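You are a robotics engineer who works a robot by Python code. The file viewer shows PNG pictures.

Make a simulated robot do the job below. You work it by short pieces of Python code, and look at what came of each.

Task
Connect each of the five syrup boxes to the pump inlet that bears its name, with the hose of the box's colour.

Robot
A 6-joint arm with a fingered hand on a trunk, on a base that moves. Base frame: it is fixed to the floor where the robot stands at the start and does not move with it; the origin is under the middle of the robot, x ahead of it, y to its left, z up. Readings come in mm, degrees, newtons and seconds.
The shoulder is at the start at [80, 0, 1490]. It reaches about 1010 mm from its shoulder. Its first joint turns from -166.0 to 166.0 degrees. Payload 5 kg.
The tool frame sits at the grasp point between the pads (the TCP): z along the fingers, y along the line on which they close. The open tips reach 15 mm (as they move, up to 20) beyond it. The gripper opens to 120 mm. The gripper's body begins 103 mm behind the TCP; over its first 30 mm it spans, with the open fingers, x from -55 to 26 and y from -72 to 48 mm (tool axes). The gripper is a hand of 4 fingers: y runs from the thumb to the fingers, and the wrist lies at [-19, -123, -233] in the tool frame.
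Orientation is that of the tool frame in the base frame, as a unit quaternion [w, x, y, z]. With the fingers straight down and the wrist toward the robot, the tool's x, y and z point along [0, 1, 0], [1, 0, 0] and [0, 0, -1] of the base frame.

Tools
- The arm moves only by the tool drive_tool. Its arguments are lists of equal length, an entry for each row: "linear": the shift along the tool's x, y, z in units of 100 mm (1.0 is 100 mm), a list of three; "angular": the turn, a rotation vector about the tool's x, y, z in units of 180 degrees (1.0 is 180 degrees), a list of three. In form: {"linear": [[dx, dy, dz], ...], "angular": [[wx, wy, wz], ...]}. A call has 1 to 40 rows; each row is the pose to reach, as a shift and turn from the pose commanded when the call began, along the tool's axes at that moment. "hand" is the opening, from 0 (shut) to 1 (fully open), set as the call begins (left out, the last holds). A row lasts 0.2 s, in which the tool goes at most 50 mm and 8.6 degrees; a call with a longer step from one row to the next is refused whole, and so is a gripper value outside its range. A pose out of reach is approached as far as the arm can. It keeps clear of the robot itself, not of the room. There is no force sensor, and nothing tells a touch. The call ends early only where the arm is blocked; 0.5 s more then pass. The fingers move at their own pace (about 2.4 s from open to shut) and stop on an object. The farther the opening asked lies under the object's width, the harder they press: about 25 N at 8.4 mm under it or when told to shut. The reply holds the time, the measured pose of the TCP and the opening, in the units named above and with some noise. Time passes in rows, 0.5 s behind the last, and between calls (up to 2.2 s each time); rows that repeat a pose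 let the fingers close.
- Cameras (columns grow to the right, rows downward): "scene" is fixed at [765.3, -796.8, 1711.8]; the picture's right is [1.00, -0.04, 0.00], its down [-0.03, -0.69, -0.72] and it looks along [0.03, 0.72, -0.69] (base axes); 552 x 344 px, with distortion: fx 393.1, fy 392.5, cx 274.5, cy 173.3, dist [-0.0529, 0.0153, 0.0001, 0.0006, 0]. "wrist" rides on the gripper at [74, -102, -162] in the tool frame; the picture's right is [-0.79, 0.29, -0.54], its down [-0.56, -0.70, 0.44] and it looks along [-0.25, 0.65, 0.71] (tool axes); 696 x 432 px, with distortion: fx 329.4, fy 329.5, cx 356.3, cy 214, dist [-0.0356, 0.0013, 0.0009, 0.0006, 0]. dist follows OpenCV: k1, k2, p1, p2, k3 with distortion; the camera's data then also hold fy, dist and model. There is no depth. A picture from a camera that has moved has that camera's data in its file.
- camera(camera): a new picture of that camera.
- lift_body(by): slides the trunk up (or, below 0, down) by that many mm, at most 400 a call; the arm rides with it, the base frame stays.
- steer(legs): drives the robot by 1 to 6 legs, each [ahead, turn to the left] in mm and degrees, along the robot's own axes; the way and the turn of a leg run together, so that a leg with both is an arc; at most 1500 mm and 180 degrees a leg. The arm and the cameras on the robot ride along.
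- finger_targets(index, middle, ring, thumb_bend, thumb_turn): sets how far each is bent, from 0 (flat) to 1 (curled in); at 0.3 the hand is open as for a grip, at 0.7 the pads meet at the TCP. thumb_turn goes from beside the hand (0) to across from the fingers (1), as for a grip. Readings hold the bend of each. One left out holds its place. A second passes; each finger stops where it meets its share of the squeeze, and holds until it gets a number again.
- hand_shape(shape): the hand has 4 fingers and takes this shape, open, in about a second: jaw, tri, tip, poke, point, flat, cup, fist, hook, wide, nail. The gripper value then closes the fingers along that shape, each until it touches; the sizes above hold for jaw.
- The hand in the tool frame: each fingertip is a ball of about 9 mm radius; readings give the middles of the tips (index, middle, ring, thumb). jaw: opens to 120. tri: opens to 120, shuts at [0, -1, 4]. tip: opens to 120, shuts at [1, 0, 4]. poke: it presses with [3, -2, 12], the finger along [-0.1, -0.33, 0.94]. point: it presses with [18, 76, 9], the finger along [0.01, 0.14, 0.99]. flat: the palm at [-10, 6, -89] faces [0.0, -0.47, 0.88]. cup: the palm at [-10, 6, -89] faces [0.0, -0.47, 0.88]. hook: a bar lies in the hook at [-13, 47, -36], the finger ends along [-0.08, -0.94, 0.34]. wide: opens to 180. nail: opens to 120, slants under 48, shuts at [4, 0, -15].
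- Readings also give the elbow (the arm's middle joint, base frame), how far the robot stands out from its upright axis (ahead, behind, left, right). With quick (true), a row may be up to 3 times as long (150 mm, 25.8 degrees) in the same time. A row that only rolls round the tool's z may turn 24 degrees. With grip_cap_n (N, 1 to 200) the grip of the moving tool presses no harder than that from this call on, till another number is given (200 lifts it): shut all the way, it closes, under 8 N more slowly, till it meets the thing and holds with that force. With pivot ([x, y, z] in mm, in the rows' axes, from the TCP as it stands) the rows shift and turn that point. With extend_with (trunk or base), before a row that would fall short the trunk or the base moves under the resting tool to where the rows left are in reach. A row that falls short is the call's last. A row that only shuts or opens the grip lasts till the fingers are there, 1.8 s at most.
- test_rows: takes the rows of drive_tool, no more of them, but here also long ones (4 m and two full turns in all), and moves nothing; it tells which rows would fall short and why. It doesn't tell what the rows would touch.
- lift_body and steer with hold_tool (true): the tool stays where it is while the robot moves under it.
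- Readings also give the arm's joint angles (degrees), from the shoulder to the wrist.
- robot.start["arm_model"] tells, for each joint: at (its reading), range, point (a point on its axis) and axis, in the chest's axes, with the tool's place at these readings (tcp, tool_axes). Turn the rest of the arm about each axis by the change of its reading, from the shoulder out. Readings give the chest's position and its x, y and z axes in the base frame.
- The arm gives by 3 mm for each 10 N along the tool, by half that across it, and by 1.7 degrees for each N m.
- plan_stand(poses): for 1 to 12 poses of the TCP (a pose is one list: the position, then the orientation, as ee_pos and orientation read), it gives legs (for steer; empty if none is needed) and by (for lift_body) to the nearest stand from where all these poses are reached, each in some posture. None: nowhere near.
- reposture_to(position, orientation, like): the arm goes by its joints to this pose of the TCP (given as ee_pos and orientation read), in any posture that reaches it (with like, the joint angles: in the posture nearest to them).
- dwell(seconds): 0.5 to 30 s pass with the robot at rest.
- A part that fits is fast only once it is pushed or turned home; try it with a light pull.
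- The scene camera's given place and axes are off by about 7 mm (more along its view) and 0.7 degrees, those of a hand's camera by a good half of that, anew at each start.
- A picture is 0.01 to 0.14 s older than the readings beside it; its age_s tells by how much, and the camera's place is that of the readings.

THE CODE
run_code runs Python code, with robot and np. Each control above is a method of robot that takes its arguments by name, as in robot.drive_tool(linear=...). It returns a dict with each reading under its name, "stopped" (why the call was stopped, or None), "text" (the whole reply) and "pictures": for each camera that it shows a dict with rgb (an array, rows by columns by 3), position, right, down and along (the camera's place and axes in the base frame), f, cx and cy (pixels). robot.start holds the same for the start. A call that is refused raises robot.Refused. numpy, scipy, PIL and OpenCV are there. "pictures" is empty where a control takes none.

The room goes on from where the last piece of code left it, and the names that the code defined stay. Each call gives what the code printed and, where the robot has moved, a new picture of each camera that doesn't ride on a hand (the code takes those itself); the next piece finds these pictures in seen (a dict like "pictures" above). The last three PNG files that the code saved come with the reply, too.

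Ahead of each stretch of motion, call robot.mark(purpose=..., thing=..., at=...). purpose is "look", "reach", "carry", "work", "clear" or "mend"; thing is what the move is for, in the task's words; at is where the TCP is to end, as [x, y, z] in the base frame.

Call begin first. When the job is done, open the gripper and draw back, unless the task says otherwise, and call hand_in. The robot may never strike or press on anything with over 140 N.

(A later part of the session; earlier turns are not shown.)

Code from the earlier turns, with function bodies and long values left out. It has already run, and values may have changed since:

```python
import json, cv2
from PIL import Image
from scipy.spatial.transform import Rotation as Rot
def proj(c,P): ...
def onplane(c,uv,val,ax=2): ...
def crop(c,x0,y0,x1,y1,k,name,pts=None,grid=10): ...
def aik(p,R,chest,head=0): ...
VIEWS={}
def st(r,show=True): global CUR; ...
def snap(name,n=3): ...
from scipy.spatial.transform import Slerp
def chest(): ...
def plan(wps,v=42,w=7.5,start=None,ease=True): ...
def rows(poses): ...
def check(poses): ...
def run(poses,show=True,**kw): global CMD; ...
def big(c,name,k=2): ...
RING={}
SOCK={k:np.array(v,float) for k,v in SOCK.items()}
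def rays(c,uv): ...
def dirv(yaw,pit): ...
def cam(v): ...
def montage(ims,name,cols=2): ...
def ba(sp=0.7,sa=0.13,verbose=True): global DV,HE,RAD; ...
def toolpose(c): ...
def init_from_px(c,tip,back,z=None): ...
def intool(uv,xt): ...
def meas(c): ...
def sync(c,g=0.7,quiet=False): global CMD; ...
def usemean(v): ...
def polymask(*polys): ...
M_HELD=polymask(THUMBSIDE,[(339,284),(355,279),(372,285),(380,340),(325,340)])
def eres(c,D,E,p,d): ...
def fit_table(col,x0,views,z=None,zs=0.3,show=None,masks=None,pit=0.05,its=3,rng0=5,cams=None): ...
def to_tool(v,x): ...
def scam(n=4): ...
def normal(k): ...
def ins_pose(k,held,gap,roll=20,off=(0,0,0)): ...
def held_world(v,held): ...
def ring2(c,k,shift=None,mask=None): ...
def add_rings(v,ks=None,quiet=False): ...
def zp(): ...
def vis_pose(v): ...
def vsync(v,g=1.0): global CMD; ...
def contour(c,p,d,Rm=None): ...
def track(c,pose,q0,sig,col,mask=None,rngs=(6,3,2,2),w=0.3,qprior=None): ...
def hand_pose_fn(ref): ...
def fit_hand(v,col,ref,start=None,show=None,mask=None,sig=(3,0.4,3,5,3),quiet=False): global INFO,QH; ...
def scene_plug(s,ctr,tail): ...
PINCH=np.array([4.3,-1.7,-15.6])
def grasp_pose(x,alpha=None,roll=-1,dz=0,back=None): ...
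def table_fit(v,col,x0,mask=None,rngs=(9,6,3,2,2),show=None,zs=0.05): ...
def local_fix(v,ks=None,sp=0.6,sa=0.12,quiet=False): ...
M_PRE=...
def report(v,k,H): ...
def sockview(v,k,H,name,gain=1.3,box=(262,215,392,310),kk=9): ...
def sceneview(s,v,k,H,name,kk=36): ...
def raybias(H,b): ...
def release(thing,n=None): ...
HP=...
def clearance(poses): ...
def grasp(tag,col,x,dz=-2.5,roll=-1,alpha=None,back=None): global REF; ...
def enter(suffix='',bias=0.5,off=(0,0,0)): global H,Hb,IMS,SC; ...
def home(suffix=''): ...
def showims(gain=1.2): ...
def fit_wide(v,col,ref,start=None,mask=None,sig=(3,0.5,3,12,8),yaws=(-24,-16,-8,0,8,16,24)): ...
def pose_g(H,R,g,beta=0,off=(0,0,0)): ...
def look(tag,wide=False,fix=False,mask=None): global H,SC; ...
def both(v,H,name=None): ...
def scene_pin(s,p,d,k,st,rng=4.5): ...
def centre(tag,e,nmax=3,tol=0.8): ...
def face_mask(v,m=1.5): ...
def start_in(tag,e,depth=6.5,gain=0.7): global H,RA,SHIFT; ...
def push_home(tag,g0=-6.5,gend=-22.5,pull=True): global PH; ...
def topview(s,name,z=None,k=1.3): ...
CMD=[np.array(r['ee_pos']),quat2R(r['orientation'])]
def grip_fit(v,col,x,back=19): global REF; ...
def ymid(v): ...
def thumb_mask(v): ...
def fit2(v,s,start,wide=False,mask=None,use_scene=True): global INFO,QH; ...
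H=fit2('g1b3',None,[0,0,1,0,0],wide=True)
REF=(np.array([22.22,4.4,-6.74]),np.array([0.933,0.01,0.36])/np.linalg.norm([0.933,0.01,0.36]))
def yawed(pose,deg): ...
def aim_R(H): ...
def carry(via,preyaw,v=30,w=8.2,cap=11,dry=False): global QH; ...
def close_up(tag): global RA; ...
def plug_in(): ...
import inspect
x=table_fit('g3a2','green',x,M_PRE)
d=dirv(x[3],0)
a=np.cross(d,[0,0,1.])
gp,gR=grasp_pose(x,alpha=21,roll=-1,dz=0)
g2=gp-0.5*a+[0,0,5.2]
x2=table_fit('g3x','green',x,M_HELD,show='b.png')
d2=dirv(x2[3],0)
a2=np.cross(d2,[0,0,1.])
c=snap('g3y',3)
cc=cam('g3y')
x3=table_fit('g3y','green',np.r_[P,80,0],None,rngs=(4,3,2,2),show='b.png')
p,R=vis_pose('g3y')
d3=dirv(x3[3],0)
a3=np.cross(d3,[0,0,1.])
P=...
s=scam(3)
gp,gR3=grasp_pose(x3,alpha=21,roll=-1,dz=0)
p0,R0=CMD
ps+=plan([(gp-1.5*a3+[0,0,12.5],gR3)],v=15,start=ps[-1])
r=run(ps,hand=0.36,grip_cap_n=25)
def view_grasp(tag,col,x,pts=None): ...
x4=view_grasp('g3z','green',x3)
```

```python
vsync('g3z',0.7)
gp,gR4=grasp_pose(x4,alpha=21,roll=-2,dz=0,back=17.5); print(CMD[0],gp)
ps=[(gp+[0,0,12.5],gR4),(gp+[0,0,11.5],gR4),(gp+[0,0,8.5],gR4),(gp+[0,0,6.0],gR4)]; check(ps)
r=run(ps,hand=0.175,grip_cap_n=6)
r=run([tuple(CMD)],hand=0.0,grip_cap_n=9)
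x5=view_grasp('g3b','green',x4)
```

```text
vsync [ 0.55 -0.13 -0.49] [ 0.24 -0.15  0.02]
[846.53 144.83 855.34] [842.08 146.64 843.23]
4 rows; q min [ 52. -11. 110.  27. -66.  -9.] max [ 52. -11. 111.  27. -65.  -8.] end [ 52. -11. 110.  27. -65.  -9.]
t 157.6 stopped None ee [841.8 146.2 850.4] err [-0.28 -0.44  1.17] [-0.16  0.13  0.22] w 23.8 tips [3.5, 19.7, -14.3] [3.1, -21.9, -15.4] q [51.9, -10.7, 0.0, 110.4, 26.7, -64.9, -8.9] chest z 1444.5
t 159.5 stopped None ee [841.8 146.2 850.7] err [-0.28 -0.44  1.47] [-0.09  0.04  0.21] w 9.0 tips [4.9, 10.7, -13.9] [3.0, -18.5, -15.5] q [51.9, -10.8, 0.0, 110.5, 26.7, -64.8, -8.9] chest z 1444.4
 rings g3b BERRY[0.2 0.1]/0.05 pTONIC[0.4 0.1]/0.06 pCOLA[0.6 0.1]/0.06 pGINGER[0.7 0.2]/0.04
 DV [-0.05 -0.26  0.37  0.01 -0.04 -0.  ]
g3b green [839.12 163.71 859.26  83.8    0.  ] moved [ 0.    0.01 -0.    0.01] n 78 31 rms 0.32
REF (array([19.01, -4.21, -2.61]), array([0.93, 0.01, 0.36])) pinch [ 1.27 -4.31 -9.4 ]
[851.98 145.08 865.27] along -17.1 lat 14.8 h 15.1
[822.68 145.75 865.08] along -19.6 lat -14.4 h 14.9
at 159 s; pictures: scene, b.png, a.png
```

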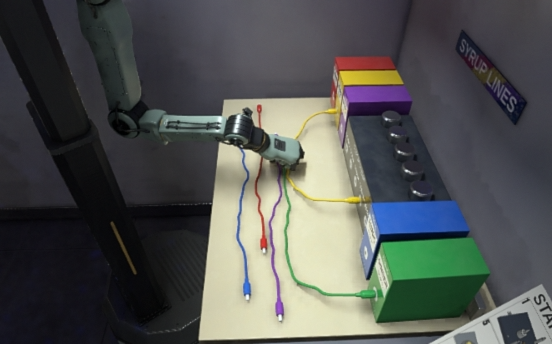

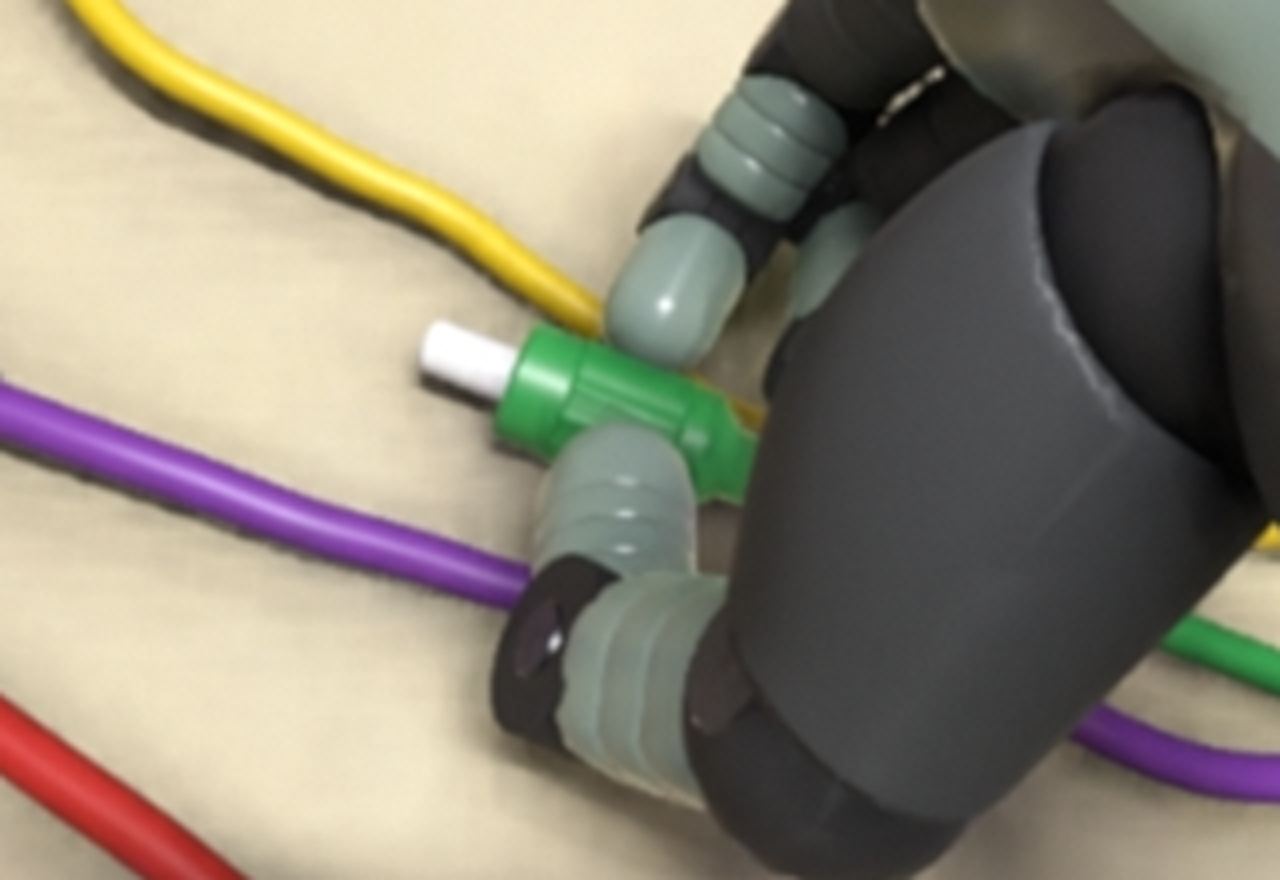

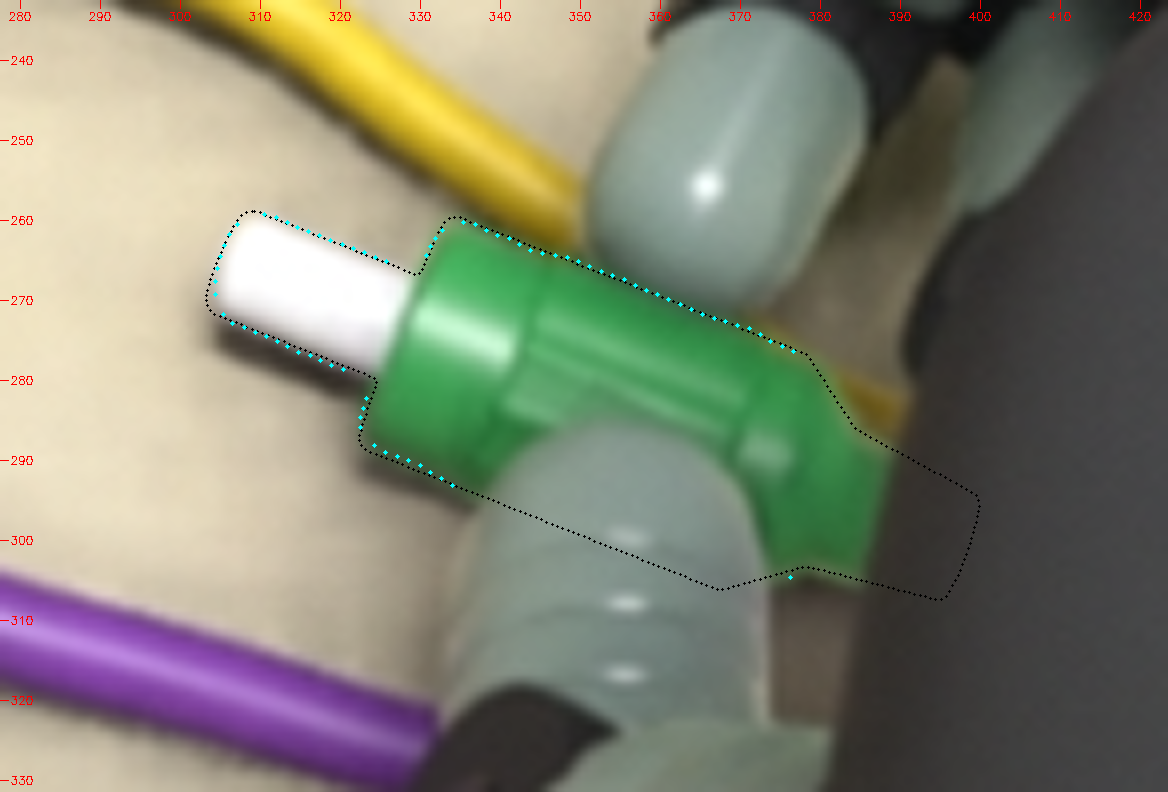

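```python
K,ROLL,COL,TAG,THING='pGINGER',5,'green','g3','green hose plug to the GINGER pump inlet'
vsync('g3b',0.7)
pe,Re=yawed(ins_pose(K,REF,42,ROLL),-6); print(pe)
p0,R0=CMD
def mid(f,p): return (np.array(p,float),Slerp([0,1],Rot.from_matrix([R0,Re]))(f).as_matrix())
via=[mid(0.12,[842,135,890]),mid(0.55,[885,55,915])]
ps=carry(via,-6,dry=True)
print(robot.test_rows(**rows(ps))['text'][:600])
```

```text
vsync [-0.19 -0.12  0.95] [-0.05  0.03  0.19]
[959.72 -10.63 894.94]
15 rows; q min [ 40. -13.  91. -33. -88.  -9.] max [ 52.  15. 121.  27. -65.  95.] end [ 40.  15.  91. -33. -87.  95.]
 clearance (np.float64(40.8), 'row', 11, 'pt', (3, -45, -26), 'box', 2)
every row is in reach
fingertips at the last pose, as now bent (base frame): [[975.0, -22.0, 908.0], [943.0, -6.0, 950.0], [920.0, -1.0, 951.0], [975.0, 8.0, 912.0]]
at 159 s; pictures: scene
```

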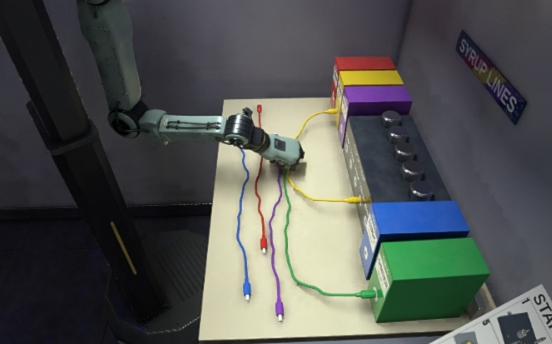

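```python
def sag(H):
    v=H[0]-PINCH; v=v-(v@H[1])*H[1]; return float(v@np.cross(H[1],[0,1.,0]))
print('sag',sag(REF))
def carry(via,preyaw,v=30,w=8.2,cap=11,dry=False,lift=True):
    global QH
    p0,R0=CMD; ps=[(p0+[0,0,4],R0),(p0+[0,0,12],R0)] if lift else []
    ps+=plan(via+[yawed(ins_pose(K,REF,42,ROLL),preyaw),yawed(ins_pose(K,REF,25,ROLL),preyaw)],v=v,w=w,start=ps[-1] if lift else None); q=check(ps); cl=clearance(ps[3:])
    if dry: return ps
    assert np.abs(q[:,4]).max()<114.5 and np.abs(q[:,5]).max()<171 and cl>8
    robot.mark(purpose='carry',thing=THING,at=ins_pose(K,REF,2,ROLL)[0].round().tolist())
    r=run(ps,grip_cap_n=cap); QH=np.array([0,0,np.clip(7-sag(REF),0,2.),0,0]); e=look(TAG+'c',wide=True,fix=True)
    if INFO['n']<50 or INFO['rms']>0.9 or r['stopped'] or (TAG+'c',K) not in RING: print('CHECK FAILED',[k for v,k in RING if v==TAG+'c']); both(TAG+'c',H,'a.png'); return False
    vsync(TAG+'c'); print(' sag',round(sag(H),1)); return True
def close_up(tag):
    global RA
    RA=aim_R(H); p0,R0=CMD; sl=Slerp([0,1],Rot.from_matrix([R0,RA])); up=(0,0,0.8*(sag(H)<5.5))
    ps=[pose_g(H,sl(f).as_matrix(),g,off=up) for g,f in ((21,.55),(14,1),(8,1),(4.5,1))]; run(ps); return look(tag)
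def plug_in():
    Hc=H; e=close_up(TAG+'d'); last=TAG+'d'
    if INFO['n']<50 or INFO['rms']>0.9: print('CHECK FAILED'); both(last,H,'a.png'); return False
    if np.hypot(e[1],e[2])>2.2:
        n=normal(K); run([(CMD[0]-0.8*(e[1]*np.cross([0,0,1],n)+e[2]*np.array([0,0,1.]))+max(0,-3.5-e[0])*n,CMD[1])],show=False); last=TAG+'d2'; e=look(last)
    Hd=H
    if np.hypot(e[1],e[2])>2.2 or e[0]>0.5 or INFO['n']<50: print('NOT CENTRED'); montage(both(TAG+'c',Hc)+both(last,H),'a.png'); return False
    e=e-[0,0,0.5*(sag(H)<6)]; q1=QH.copy(); e=start_in(TAG+'e',e,gain=0.8); ok=q1[0]-QH[0]<2.2 and e[0]>2.3 and INFO['sd'][0]<1 and INFO['n']>40
    print('ENTERED' if ok else 'NOT SURE')
    if ok: He=H; push_home(TAG,gend=-23); montage(both(TAG+'c',Hc)+both(last,Hd)+both(TAG+'e',He),'b.png')
    else: montage(both(TAG+'c',Hc)+both(last,Hd)+both(TAG+'e',H),'b.png')
    return ok
def push_home(tag,g0=-6.5,gend=-23,pull=True):
    global PH
    n=normal(K); p0,R0=CMD; RN=ins_pose(K,REF,0,ROLL)[1]; sl=Slerp([0,1],Rot.from_matrix([R0,RN])); Pm=H[0]-((H[0]-PINCH)@H[1])*H[1]
    p,d=held_world(list(VIEWS)[-1],H); off=(p+14*d-np.linalg.norm(H[0]+14*H[1]-Pm)*d)-SOCK[K]; off-=(off@n)*n
    W0=p0+R0@Pm-0.6*off
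    def PH(g,f=1):
        R=sl(f).as_matrix(); return W0+(g0-g)*n-R@Pm,R
    ps=[PH(g,f) for g,f in ((g0-2,.3),(g0-4.5,.65),(g0-7.5,1),(-17,1),(-20,1),(gend,1))]
    run(ps,grip_cap_n=30); snap(tag+'f',1); usemean(tag+'f'); ims=[tag+'f']
    if pull: run([PH(g) for g in (-18,-13,-8)],grip_cap_n=5); snap(tag+'g',1); usemean(tag+'g'); ims.append(tag+'g')
    montage([sockview(v,K,REF,None,gain=1.4,box=(285,225,400,315),kk=8) for v in ims],'a.png')

robot.mark(purpose='carry',thing=THING,at=ins_pose(K,REF,2,ROLL)[0].round().tolist())
r=run([(p0+[0,0,4],R0),(p0+[0,0,11],R0),(p0+[-1,-2,19],R0),(p0+[-1,-5,27],R0)],grip_cap_n=11)
c=snap('g3l',1); usemean('g3l')
Image.fromarray(cv2.resize(c['rgb'][180:400,200:520],None,fx=4,fy=4,interpolation=cv2.INTER_CUBIC)).save('c.png')
H=fit2('g3l',None,np.zeros(5),True,use_scene=False); print('sag',sag(H))
```

```text
sag 6.871048789765124
t 160.7 stopped None ee [840.2 141.1 875.4] err [-0.75 -0.45 -1.49] [-0.05  0.02  0.08] w 6.9 tips [4.9, 10.7, -13.9] [3.0, -18.5, -15.5] q [52.9, -10.5, 0.0, 114.6, 26.5, -69.2, -7.7] chest z 1444.4
 g3l n 80 rms 0.31 scene row 0.00 vs 0.00 contrast 0 -> q [-0.13  0.61  1.85  0.85  0.51]
sag 8.685777426438888
at 161 s; pictures: scene, c.png
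```

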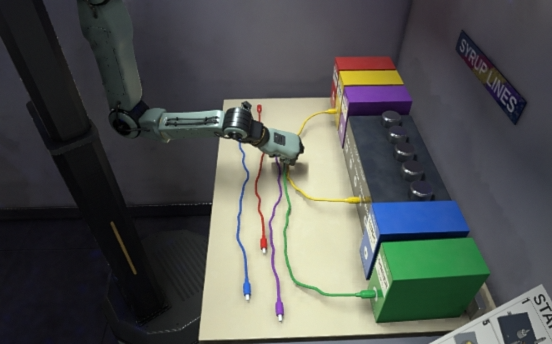

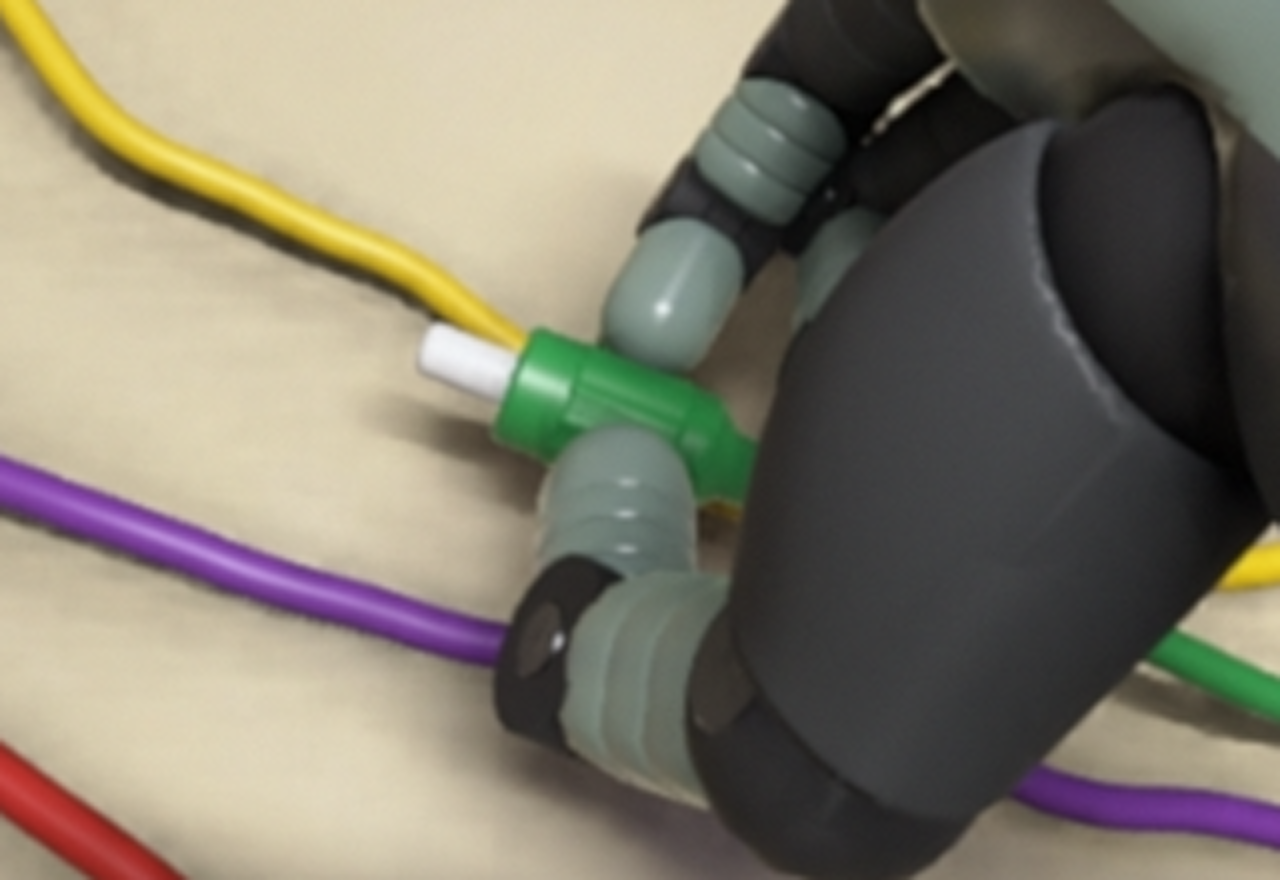

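```python
REF=(H[0].copy(),REF[1].copy())
via=[mid(0.2,[848,115,900]),mid(0.58,[888,52,915])]
if carry(via,-6,lift=False): ok=plug_in()
```

```text
13 rows; q min [ 40. -12.  91. -33. -88.  -2.] max [ 53.  15. 121.  23. -67.  95.] end [ 40.  15.  91. -33. -87.  95.]
 clearance (np.float64(40.7), 'row', 9, 'pt', (3, -45, -26), 'box', 2)
t 163.7 stopped None ee [975.7  -9.5 895.2] err [-1.16  0.75 -1.78] [-0.18  0.14  0.16] w 6.3 tips [5.5, 10.7, -13.1] [2.0, -19.6, -16.2] q [39.7, 14.4, 0.0, 91.5, -32.8, -87.3, 94.8] chest z 1444.4
 g3c n 79 rms 0.31 scene row 180.78 vs 181.49 contrast 80 -> q [-0.42 -0.83 -0.39 -1.3  -1.8 ]
 g3c tip rel socket (in,left,up) [-25.45  -0.72   0.56] yaw,pitch [-4.61  1.86]
vsync [-0.24  1.1  -0.81] [-0.25  0.07  0.24]
 sag 8.6
 plug yaw -4.6 pitch 1.9 hand turns 3.7 0
t 165.0 stopped None ee [998.1 -11.8 895.6] err [ 0.41 -1.08 -0.01] [ 0.12 -0.05 -0.26] w 6.8 tips [5.5, 10.7, -13.1] [2.0, -19.6, -16.2] q [40.5, 16.6, 0.0, 88.5, -31.5, -84.4, 91.8] chest z 1444.4
 g3d n 78 rms 0.38 scene row 180.60 vs 180.71 contrast 109 -> q [-0.05 -0.87 -0.36 -2.46 -3.39]
 g3d tip rel socket (in,left,up) [-4.86 -0.82  1.11] yaw,pitch [-0.24  3.52]
t 166.7 stopped None ee [1008.1  -10.5  896.5] err [-0.9  -0.31  0.  ] [ 0.14 -0.05 -0.38] w 6.9 tips [5.5, 10.7, -13.1] [3.0, -19.6, -15.9] q [40.3, 18.2, 0.0, 86.3, -31.6, -84.0, 92.3] chest z 1444.4
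 g3e n 45 rms 0.32 scene row 0.00 vs 0.00 contrast 0 -> q [-0.84 -0.87  0.05 -2.1   0.02]
 g3e tip rel socket (in,left,up) [5.34 0.75 0.06] yaw,pitch [-0.34  0.1 ]
 slip 0.79 sd 0.43
ENTERED
t 168.4 stopped None ee [1021.7  -10.4  895.7] err [-3.93  0.52 -0.78] [ 0.27  0.01 -0.16] w 5.4 tips [5.5, 10.7, -13.1] [-0.1, -18.1, -16.4] q [40.8, 19.7, 0.0, 83.9, -30.3, -82.0, 90.6] chest z 1445.8
t 169.5 stopped None ee [1015.1  -10.3  897.1] err [4.47 0.39 0.62] [ 0.25 -0.1  -0.05] w 5.4 tips [5.5, 10.7, -13.1] [5.9, -19.1, -14.8] q [40.8, 18.3, 0.0, 86.3, -30.2, -82.5, 90.2] chest z 1443.7
 scene px tip,socket [345.96 180.8 ] [354.53 180.57]
 scene px tip,socket [352.98 180.54] [354.53 180.57]
 scene px tip,socket [356.29 180.34] [354.53 180.57]
at 169 s; pictures: scene, a.png
```

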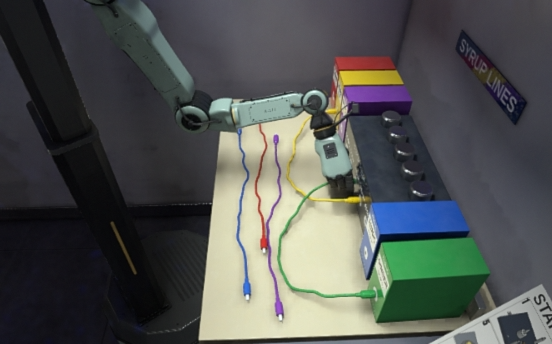

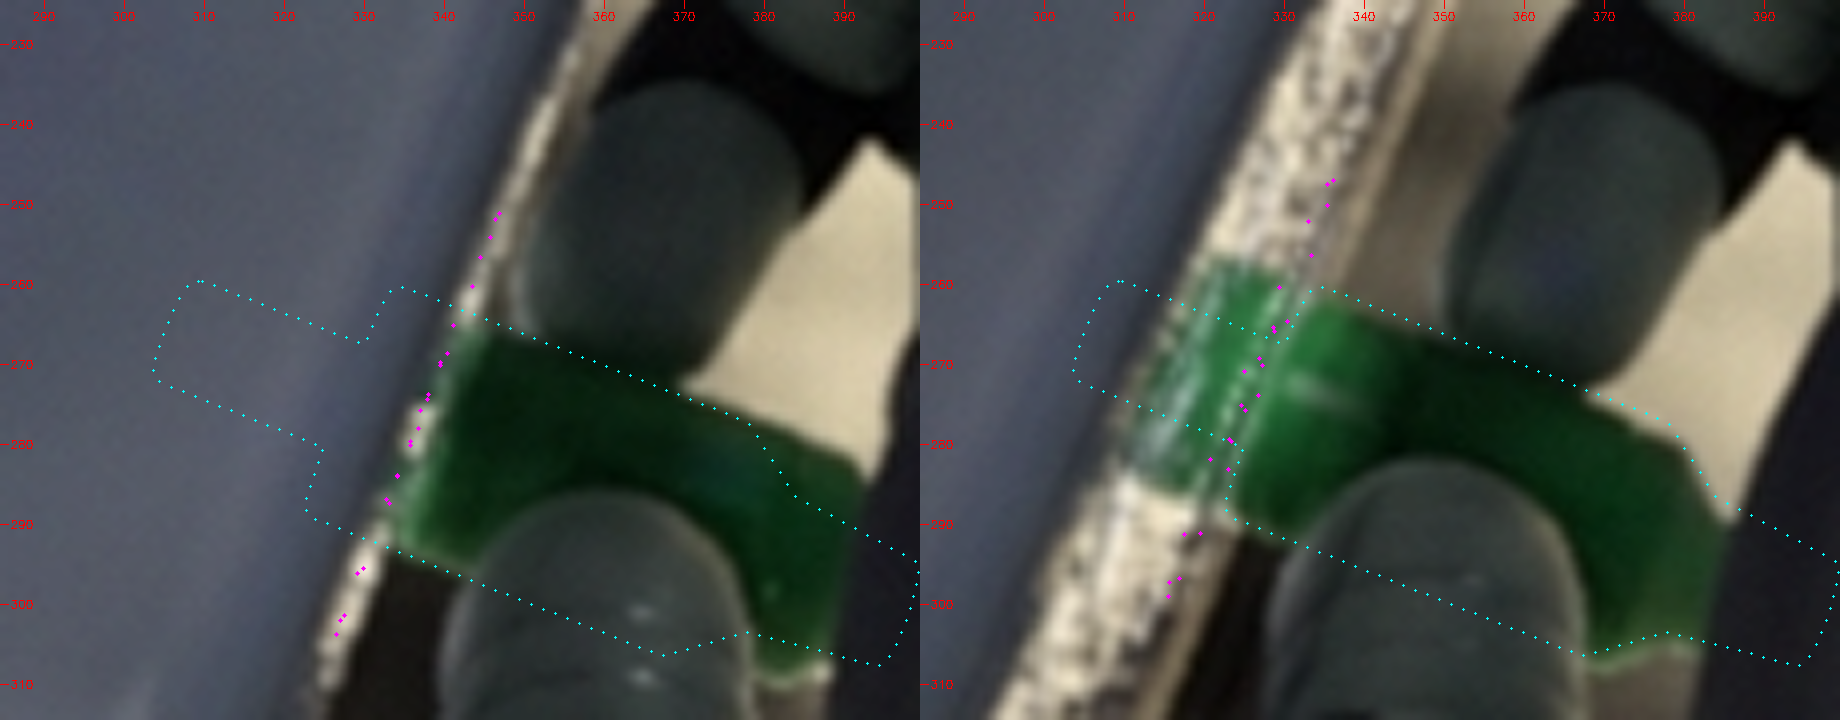

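```python
r=release('green hose plug')
s=scam(4); topview(s,'b.png')
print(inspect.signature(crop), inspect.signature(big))
im=s['rgb']; Image.fromarray(cv2.resize(im[215:335,215:335],None,fx=8,fy=8,interpolation=cv2.INTER_CUBIC)).save('a.png')
```

```text
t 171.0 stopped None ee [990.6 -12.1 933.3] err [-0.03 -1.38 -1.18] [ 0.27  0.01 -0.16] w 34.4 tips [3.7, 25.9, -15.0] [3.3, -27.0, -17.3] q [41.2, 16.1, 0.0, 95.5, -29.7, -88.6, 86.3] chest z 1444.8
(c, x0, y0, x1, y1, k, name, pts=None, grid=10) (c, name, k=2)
at 171 s; pictures: scene, b.png, a.png
```

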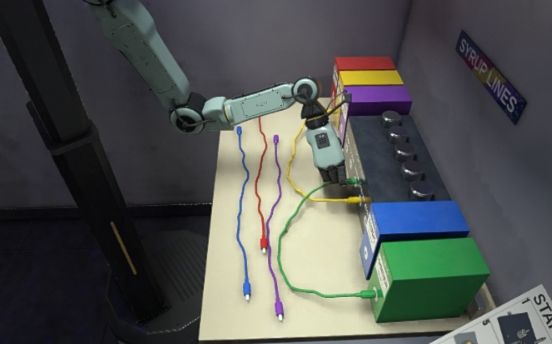

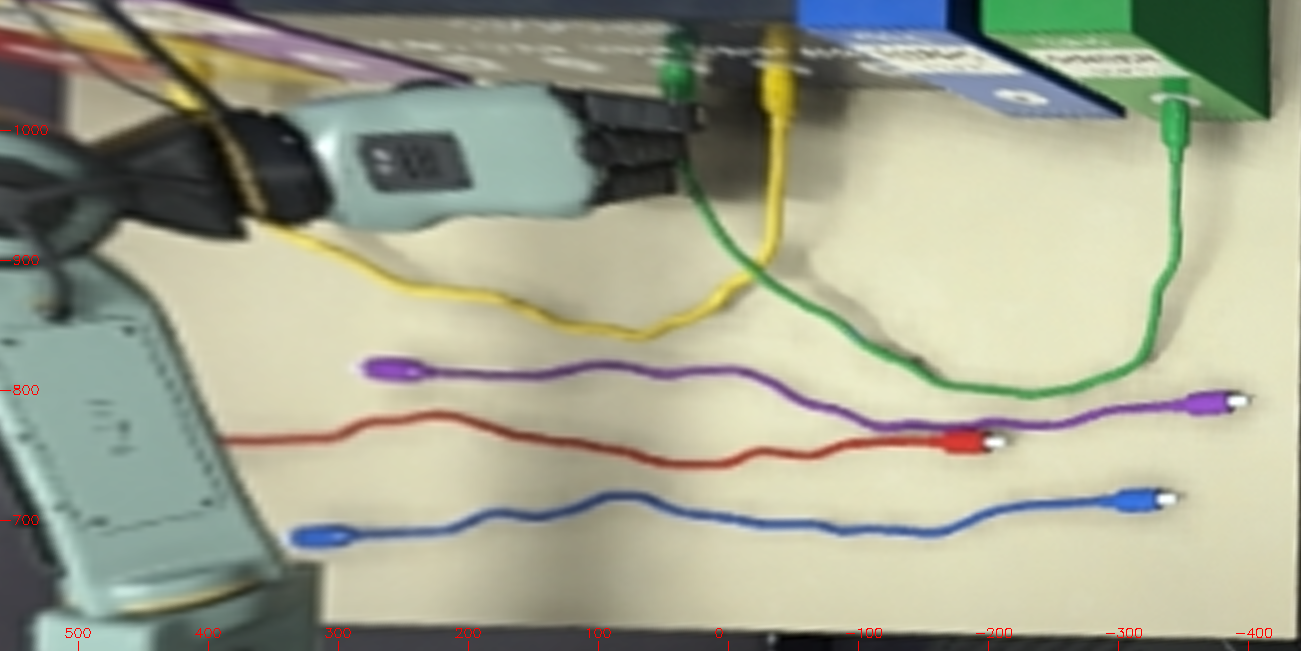

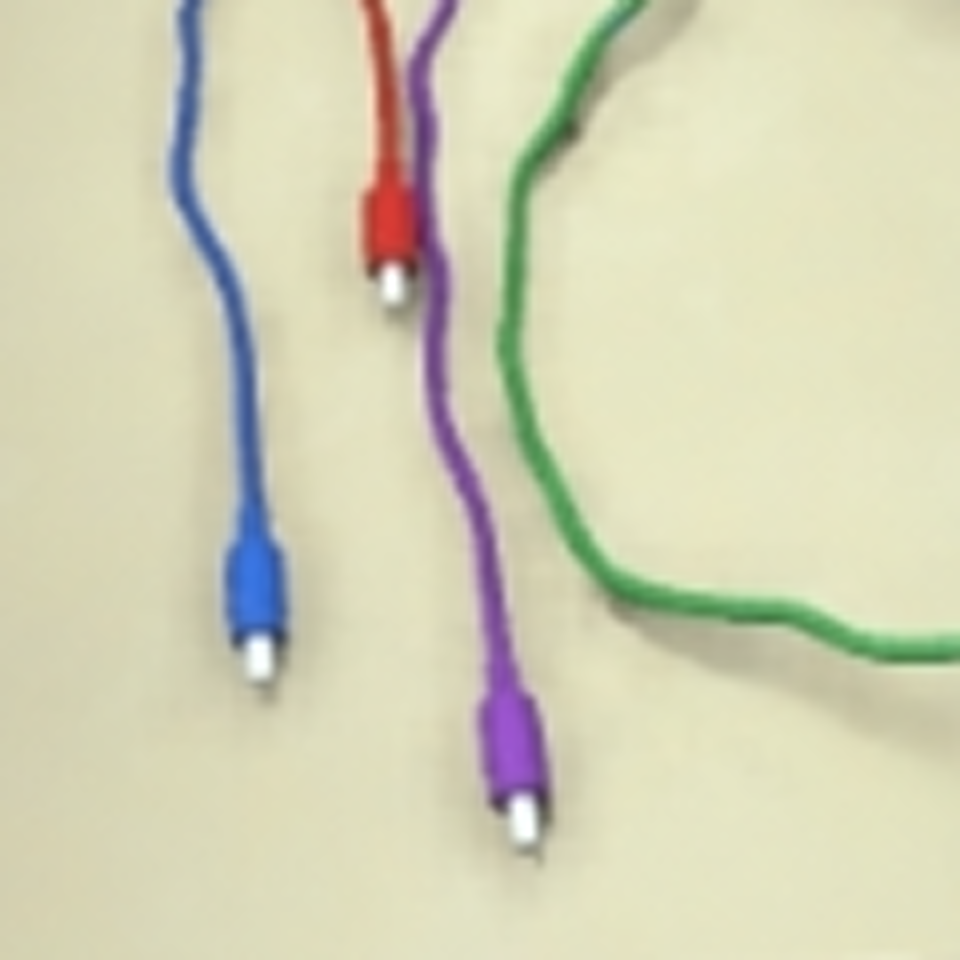

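```python
f8=lambda p:(np.array(p)-3.5)/8+215
x=scene_plug(s,f8((514,752)),f8((498,660))); print(x)
xb=scene_plug(s,f8((256,592)),f8((252,500))); print('blue near',xb)
gp,gR=grasp_pose(x,alpha=21,roll=-1)
p0,R0=CMD
sl=Slerp([0,1],Rot.from_matrix([R0,gR]))
ps=plan([(np.array([925,-90,965.]),sl(.25).as_matrix()),(np.array([815,-300,940.]),sl(.8).as_matrix()),(gp+[0,0,34],gR)],v=45,w=8.2)
q=check(ps); clearance(ps)
print(robot.test_rows(**rows(ps+[(gp+[0,0,-3],gR)]))['text'][:900])
print(CUR['chest position'],CUR.get('elbow'))
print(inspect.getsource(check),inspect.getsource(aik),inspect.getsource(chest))
```

```text
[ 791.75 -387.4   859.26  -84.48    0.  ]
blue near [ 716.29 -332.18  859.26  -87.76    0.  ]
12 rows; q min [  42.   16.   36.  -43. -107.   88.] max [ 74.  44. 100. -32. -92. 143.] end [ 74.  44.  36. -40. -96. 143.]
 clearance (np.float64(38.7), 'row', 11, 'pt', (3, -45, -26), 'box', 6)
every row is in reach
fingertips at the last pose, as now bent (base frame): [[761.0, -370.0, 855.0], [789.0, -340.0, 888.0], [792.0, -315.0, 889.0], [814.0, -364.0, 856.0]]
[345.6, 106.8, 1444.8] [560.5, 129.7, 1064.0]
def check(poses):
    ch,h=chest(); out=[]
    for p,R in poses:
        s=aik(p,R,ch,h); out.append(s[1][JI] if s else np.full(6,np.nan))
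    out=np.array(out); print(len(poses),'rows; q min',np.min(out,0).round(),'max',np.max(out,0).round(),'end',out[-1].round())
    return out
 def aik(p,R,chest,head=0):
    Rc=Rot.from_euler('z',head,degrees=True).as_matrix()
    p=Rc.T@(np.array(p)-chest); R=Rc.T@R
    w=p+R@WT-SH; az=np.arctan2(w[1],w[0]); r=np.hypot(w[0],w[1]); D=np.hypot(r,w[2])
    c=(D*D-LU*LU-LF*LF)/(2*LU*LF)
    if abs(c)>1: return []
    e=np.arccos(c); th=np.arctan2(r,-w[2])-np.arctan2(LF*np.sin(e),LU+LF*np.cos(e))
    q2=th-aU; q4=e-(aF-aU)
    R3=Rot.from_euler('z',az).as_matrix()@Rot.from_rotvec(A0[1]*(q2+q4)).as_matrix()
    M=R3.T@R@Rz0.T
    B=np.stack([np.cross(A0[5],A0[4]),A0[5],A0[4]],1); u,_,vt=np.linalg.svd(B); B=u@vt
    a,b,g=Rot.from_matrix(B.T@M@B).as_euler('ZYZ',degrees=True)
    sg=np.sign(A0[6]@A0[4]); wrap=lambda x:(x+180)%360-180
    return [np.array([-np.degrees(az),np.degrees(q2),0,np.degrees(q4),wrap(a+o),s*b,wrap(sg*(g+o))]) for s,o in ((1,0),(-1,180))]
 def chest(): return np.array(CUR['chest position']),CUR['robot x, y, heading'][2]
at 171 s; pictures: scene
```

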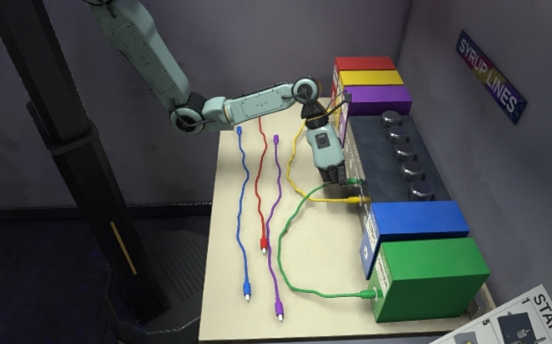

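```python
check([(gp+[0,0,-3],gR)])
robot.mark(purpose='reach',thing='purple hose plug',at=gp.round().tolist())
r=run(ps,hand=0.255,grip_cap_n=25)
c=snap('p1a',2); local_fix('p1a')
x=table_fit('p1a','purple',x,M_PRE,show='a.png')
big(c,'b.png')
```

```text
1 rows; q min [nan nan nan nan nan nan] max [nan nan nan nan nan nan] end [nan nan nan nan nan nan]
t 174.2 stopped None ee [ 787.5 -369.4  877.2] err [-0.6   0.85  0.01] [ 0.16 -0.03 -0.34] w 29.9 tips [4.1, 24.8, -14.3] [2.8, -25.2, -15.9] q [74.0, 43.8, 0.0, 37.1, -39.8, -96.6, 142.8] chest z 1444.8
 rings p1a 
p1a purple [ 789.33 -384.05  859.26  -85.01    0.  ] moved [-2.42  3.36 -0.   -0.53] n 82 31 rms 0.45
at 174 s; pictures: scene, a.png, b.png
```

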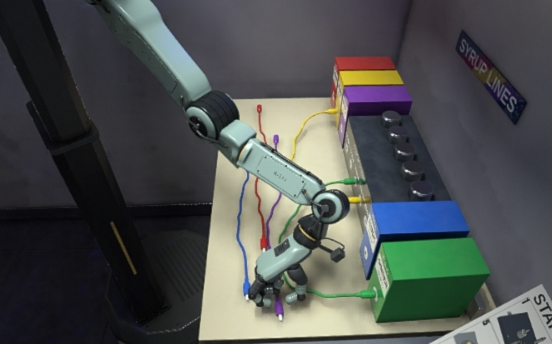

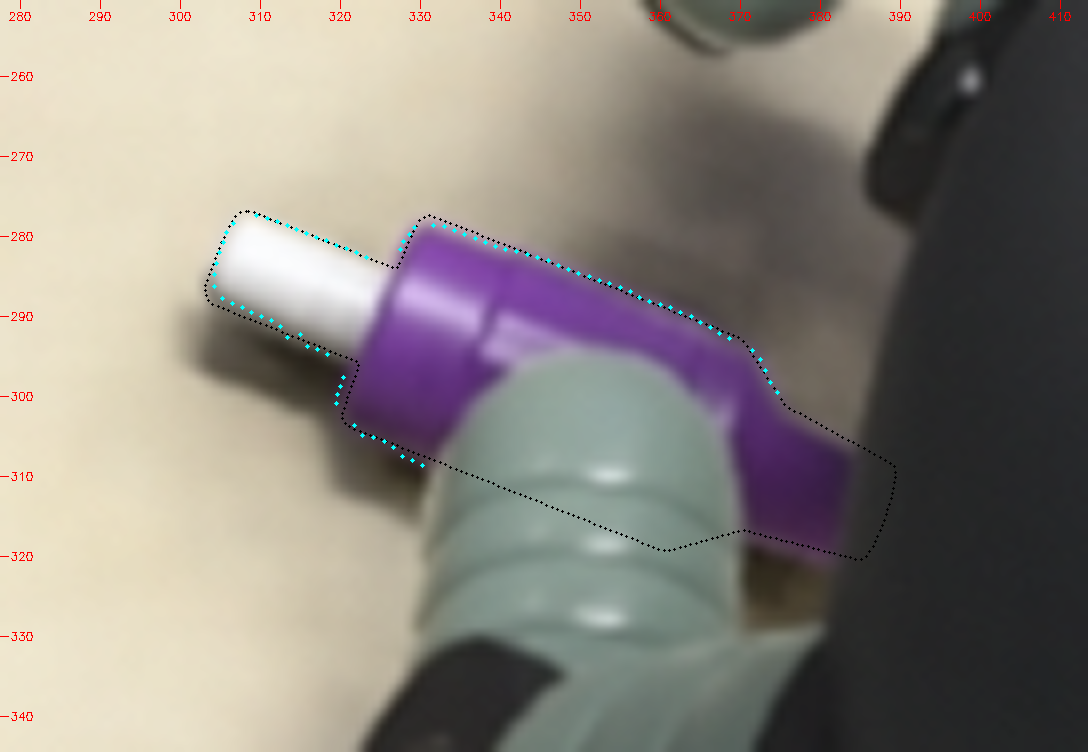

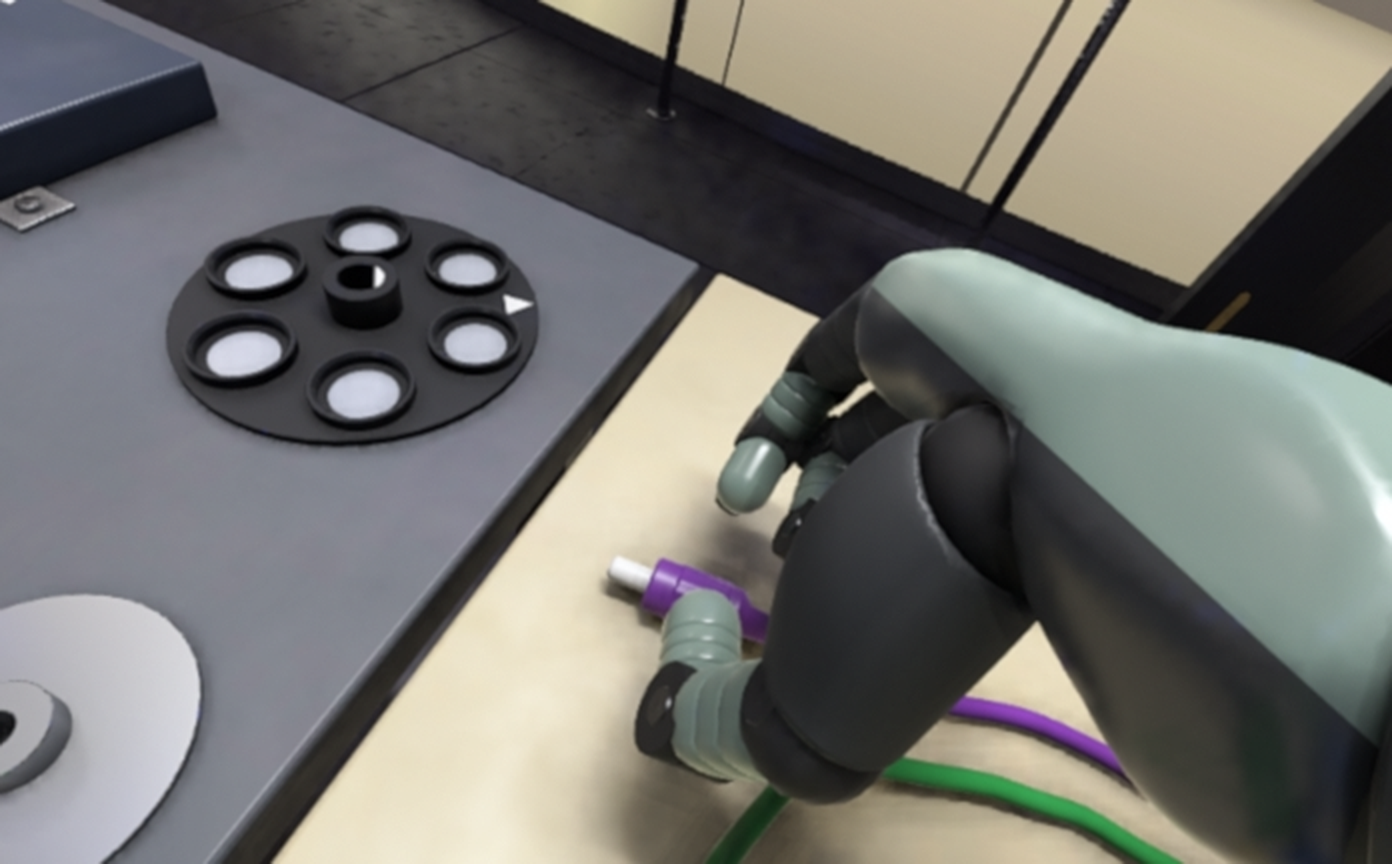

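```python
vsync('p1a',0.7)
z0=CUR['chest position'][2]; r=robot.lift_body(by=-22); st(r,False); dzc=r['chest position'][2]-z0; print(r['ee_pos'],dzc,r['stopped'])
CMD=[CMD[0]+[0,0,dzc],CMD[1]]
gp,gR=grasp_pose(x,alpha=21,roll=-1,dz=-2.5,back=18); print(CMD[0],gp)
ps=[(gp+[0,0,9],gR),(gp+[0,0,3],gR),(gp,gR)]; check(ps)
r=run(ps)
r=run([tuple(CMD)],hand=0.0,grip_cap_n=7)
x2=view_grasp('p1b','purple',x); print('sag',sag(REF))
```

```text
vsync [-0.72  1.56 -0.24] [ 0.16  0.04 -0.35]
[786.8, -369.5, 855.1] -20.399999999999864 None
[ 787.6  -369.16  856.62] [ 785.93 -367.86  840.69]
3 rows; q min [ 74.  44.  32. -40. -96. 144.] max [ 74.  45.  35. -40. -94. 146.] end [ 74.  45.  32. -40. -94. 146.]
t 176.2 stopped None ee [ 786.5 -367.7  843.8] err [0.57 0.16 3.11] [ 0.02 -0.33  0.41] w 31.8 tips [2.9, 24.8, -14.7] [2.6, -23.9, -17.7] q [74.0, 44.6, 0.0, 33.5, -39.6, -94.2, 144.7] chest z 1423.4
t 176.9 stopped None ee [ 788.5 -368.5  842.9] err [ 2.57 -0.64  2.21] [-0.06 -0.41  0.42] w 21.1 tips [4.4, 17.9, -15.0] [3.3, -21.4, -17.6] q [73.9, 44.6, 0.0, 33.5, -39.4, -94.1, 144.7] chest z 1423.0
 rings p1b 
p1b purple [ 792.08 -384.24  859.26  -85.71    0.  ] moved [-0.    0.   -0.   -0.01] n 78 31 rms 0.53
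REF (array([21.2 , -1.59, -8.6 ]), array([0.93, 0.02, 0.36])) pinch [  3.47  -1.95 -15.43]
[ 770.99 -368.16  859.4 ] along -17.6 lat 19.8 h 9.2
[ 809.96 -362.54  861.03] along -20.3 lat -19.4 h 10.8
sag 0.4590284868164377
at 177 s; pictures: scene, b.png, a.png
```

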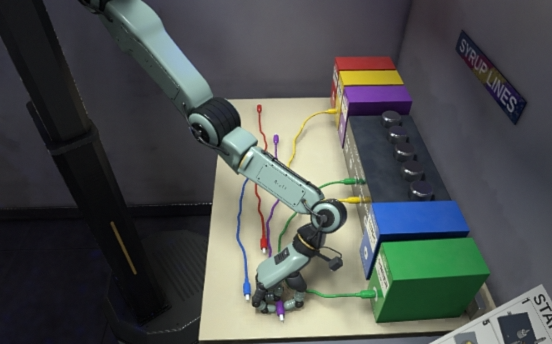

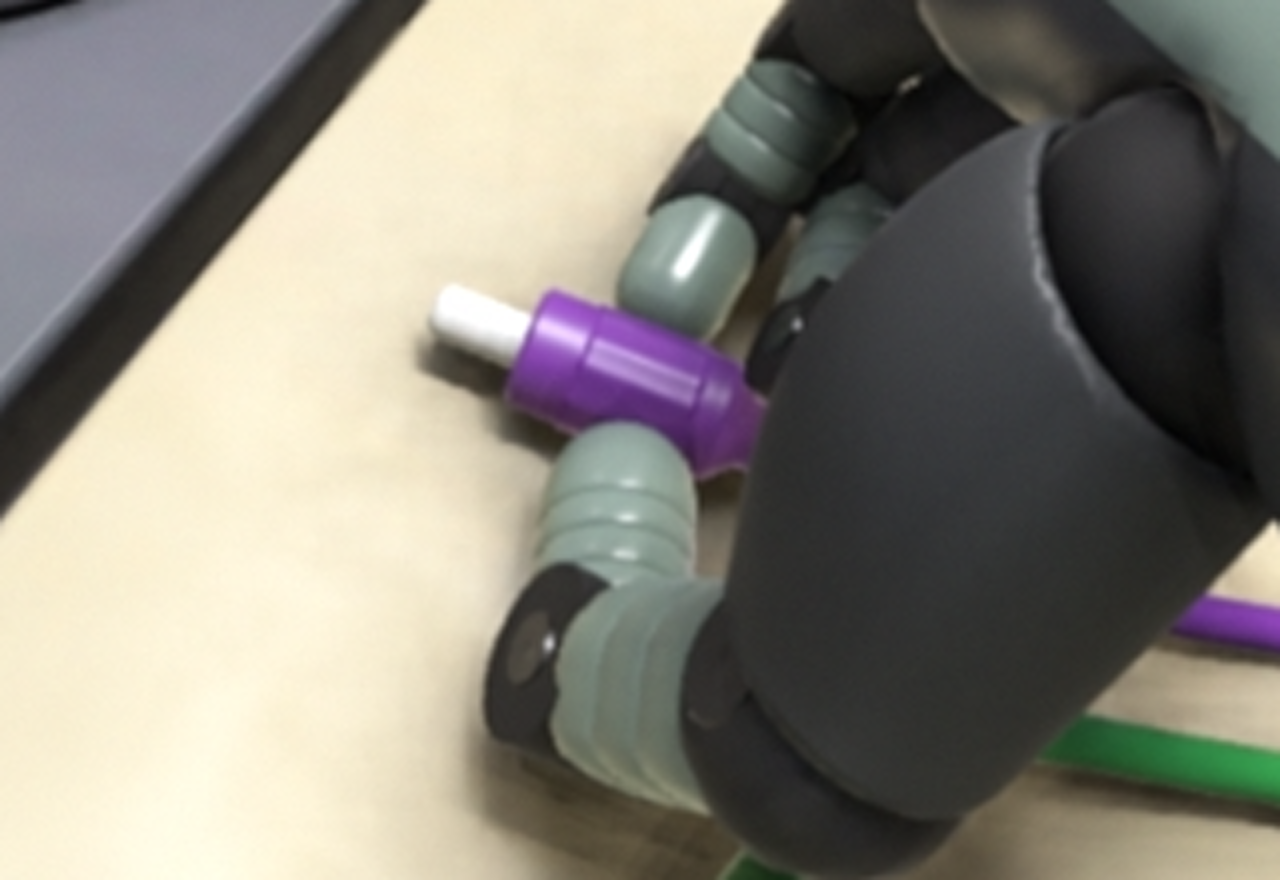

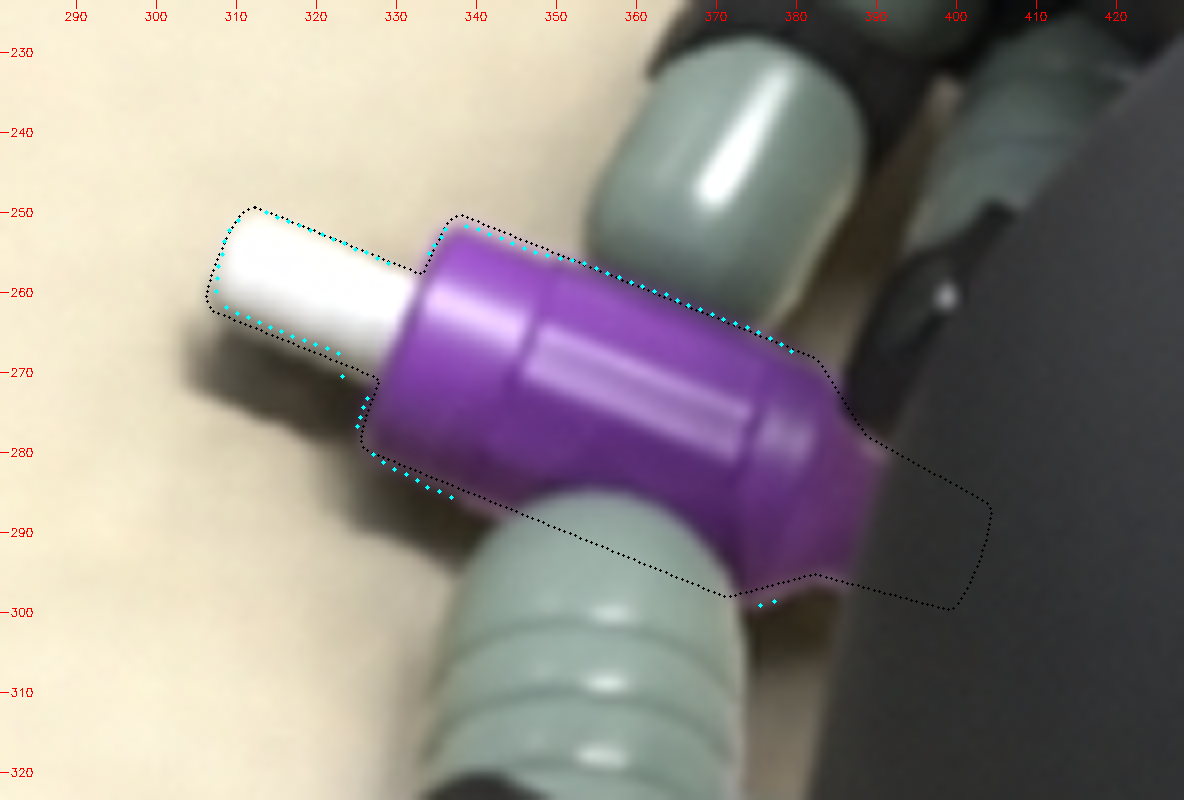

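```python
K,ROLL,COL,TAG,THING='pBERRY',5,'purple','p1','purple hose plug to the BERRY pump inlet'
for n_ in ('HP','BOXES','HANDPTS','OBS'):
    if n_ in globals(): print(n_,globals()[n_])
for ro in (-5,5,15):
    print(ro); clearance([ins_pose(K,REF,g,ro) for g in (5,-14,-19)]); check([ins_pose(K,REF,g,ro) for g in (25,-19)])
```

```text
HP [((74.5, -102, -168), 22), ((50, -95, -170), 12), ((-19, -123, -233), 50), ((-19, -95, -195), 45), ((-19, -60, -150), 42), ((5, -45, -110), 26), ((3, -50, -70), 18), ((3, -45, -26), 13), ((8, 30, -95), 20), ((-40, 30, -100), 20), ((5, 52, -45), 11), ((-12, 43, -28), 10), ((-35, 28, -38), 10)]
BOXES [((1008, -302, 850), (1215, -212, 1041)), ((1005, -414, 850), (1212, -323, 1041)), ((1029, -205, 850), (1230, 190, 1003)), ((1100, -205, 850), (1170, 190, 1035)), ((1035, 200, 850), (1245, 495, 1041)), ((-1000, 660, 0), (2000, 700, 3000)), ((612, -420, 800), (1240, 527, 850))]
-5
 clearance (np.float64(-8.0), 'row', 2, 'pt', (5, 52, -45), 'box', 0)
2 rows; q min [ 53.  16.  78. -35. -71.  77.] max [ 55.  23.  88. -33. -70.  80.] end [ 53.  23.  78. -35. -70.  80.]
5
 clearance (np.float64(-9.9), 'row', 2, 'pt', (5, 52, -45), 'box', 0)
2 rows; q min [ 57.  19.  79. -23. -76.  73.] max [ 58.  25.  88. -22. -74.  76.] end [ 57.  25.  79. -23. -74.  76.]
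15
 clearance (np.float64(-9.9), 'row', 2, 'pt', (5, 52, -45), 'box', 0)
2 rows; q min [ 60.  21.  77. -13. -81.  70.] max [ 62.  27.  86. -12. -78.  73.] end [ 60.  27.  77. -13. -78.  73.]
at 177 s; pictures: none, as the robot has not moved
```

```python
s=scam(4); p,R=vis_pose('p1b'); cw=cam('p1b')
def draw(c,box,k):
    x0,y0,x1,y1=box; im=cv2.resize(np.ascontiguousarray(c['rgb'][y0:y1,x0:x1]),None,fx=k,fy=k,interpolation=cv2.INTER_CUBIC)
    for q,r_ in HP:
        P=p+R@np.array(q,float); u=np.array(proj(c,P)).ravel(); D=(P-c['position'])@c['along']
        if D>40: cv2.circle(im,tuple(((u-[x0,y0]+.5)*k).astype(int).tolist()),int(r_*c['f']/D*k),(255,0,0),1)
    return im
Image.fromarray(draw(s,(235,215,365,330),8)).save('a.png'); Image.fromarray(draw(cw,(280,110,500,330),4)).save('b.png')
REFs=(REF[0]+6*np.cross(REF[1],[0,1.,0]),REF[1])
for ro in (-10,-14,-18,-22,-26):
    print(ro,end=''); clearance([ins_pose(K,REFs,g,ro) for g in (25,5,-14,-19)]); check([ins_pose(K,REFs,g,ro) for g in (25,-19)])
```

```text
-10 clearance (np.float64(-4.0), 'row', 3, 'pt', (5, 52, -45), 'box', 0)
2 rows; q min [ 52.  16.  78. -40. -70.  79.] max [ 53.  22.  88. -39. -68.  82.] end [ 52.  22.  78. -40. -68.  82.]
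-14 clearance (np.float64(-0.9), 'row', 3, 'pt', (5, 52, -45), 'box', 0)
2 rows; q min [ 50.  15.  78. -45. -68.  81.] max [ 52.  21.  87. -44. -67.  85.] end [ 50.  21.  78. -45. -67.  85.]
-18 clearance (np.float64(2.4), 'row', 3, 'pt', (5, 52, -45), 'box', 0)
2 rows; q min [ 49.  14.  76. -50. -66.  84.] max [ 50.  21.  86. -49. -65.  87.] end [ 49.  21.  76. -50. -65.  87.]
-22 clearance (np.float64(3.2), 'row', 3, 'pt', (74.5, -102, -168), 'box', 2)
2 rows; q min [ 48.  14.  75. -56. -65.  87.] max [ 49.  20.  84. -54. -64.  90.] end [ 48.  20.  75. -56. -64.  90.]
-26 clearance (np.float64(-8.1), 'row', 3, 'pt', (74.5, -102, -168), 'box', 2)
2 rows; q min [ 47.  14.  73. -61. -64.  90.] max [ 48.  20.  82. -59. -63.  94.] end [ 47.  20.  73. -61. -63.  94.]
at 177 s; pictures: a.png, b.png
```

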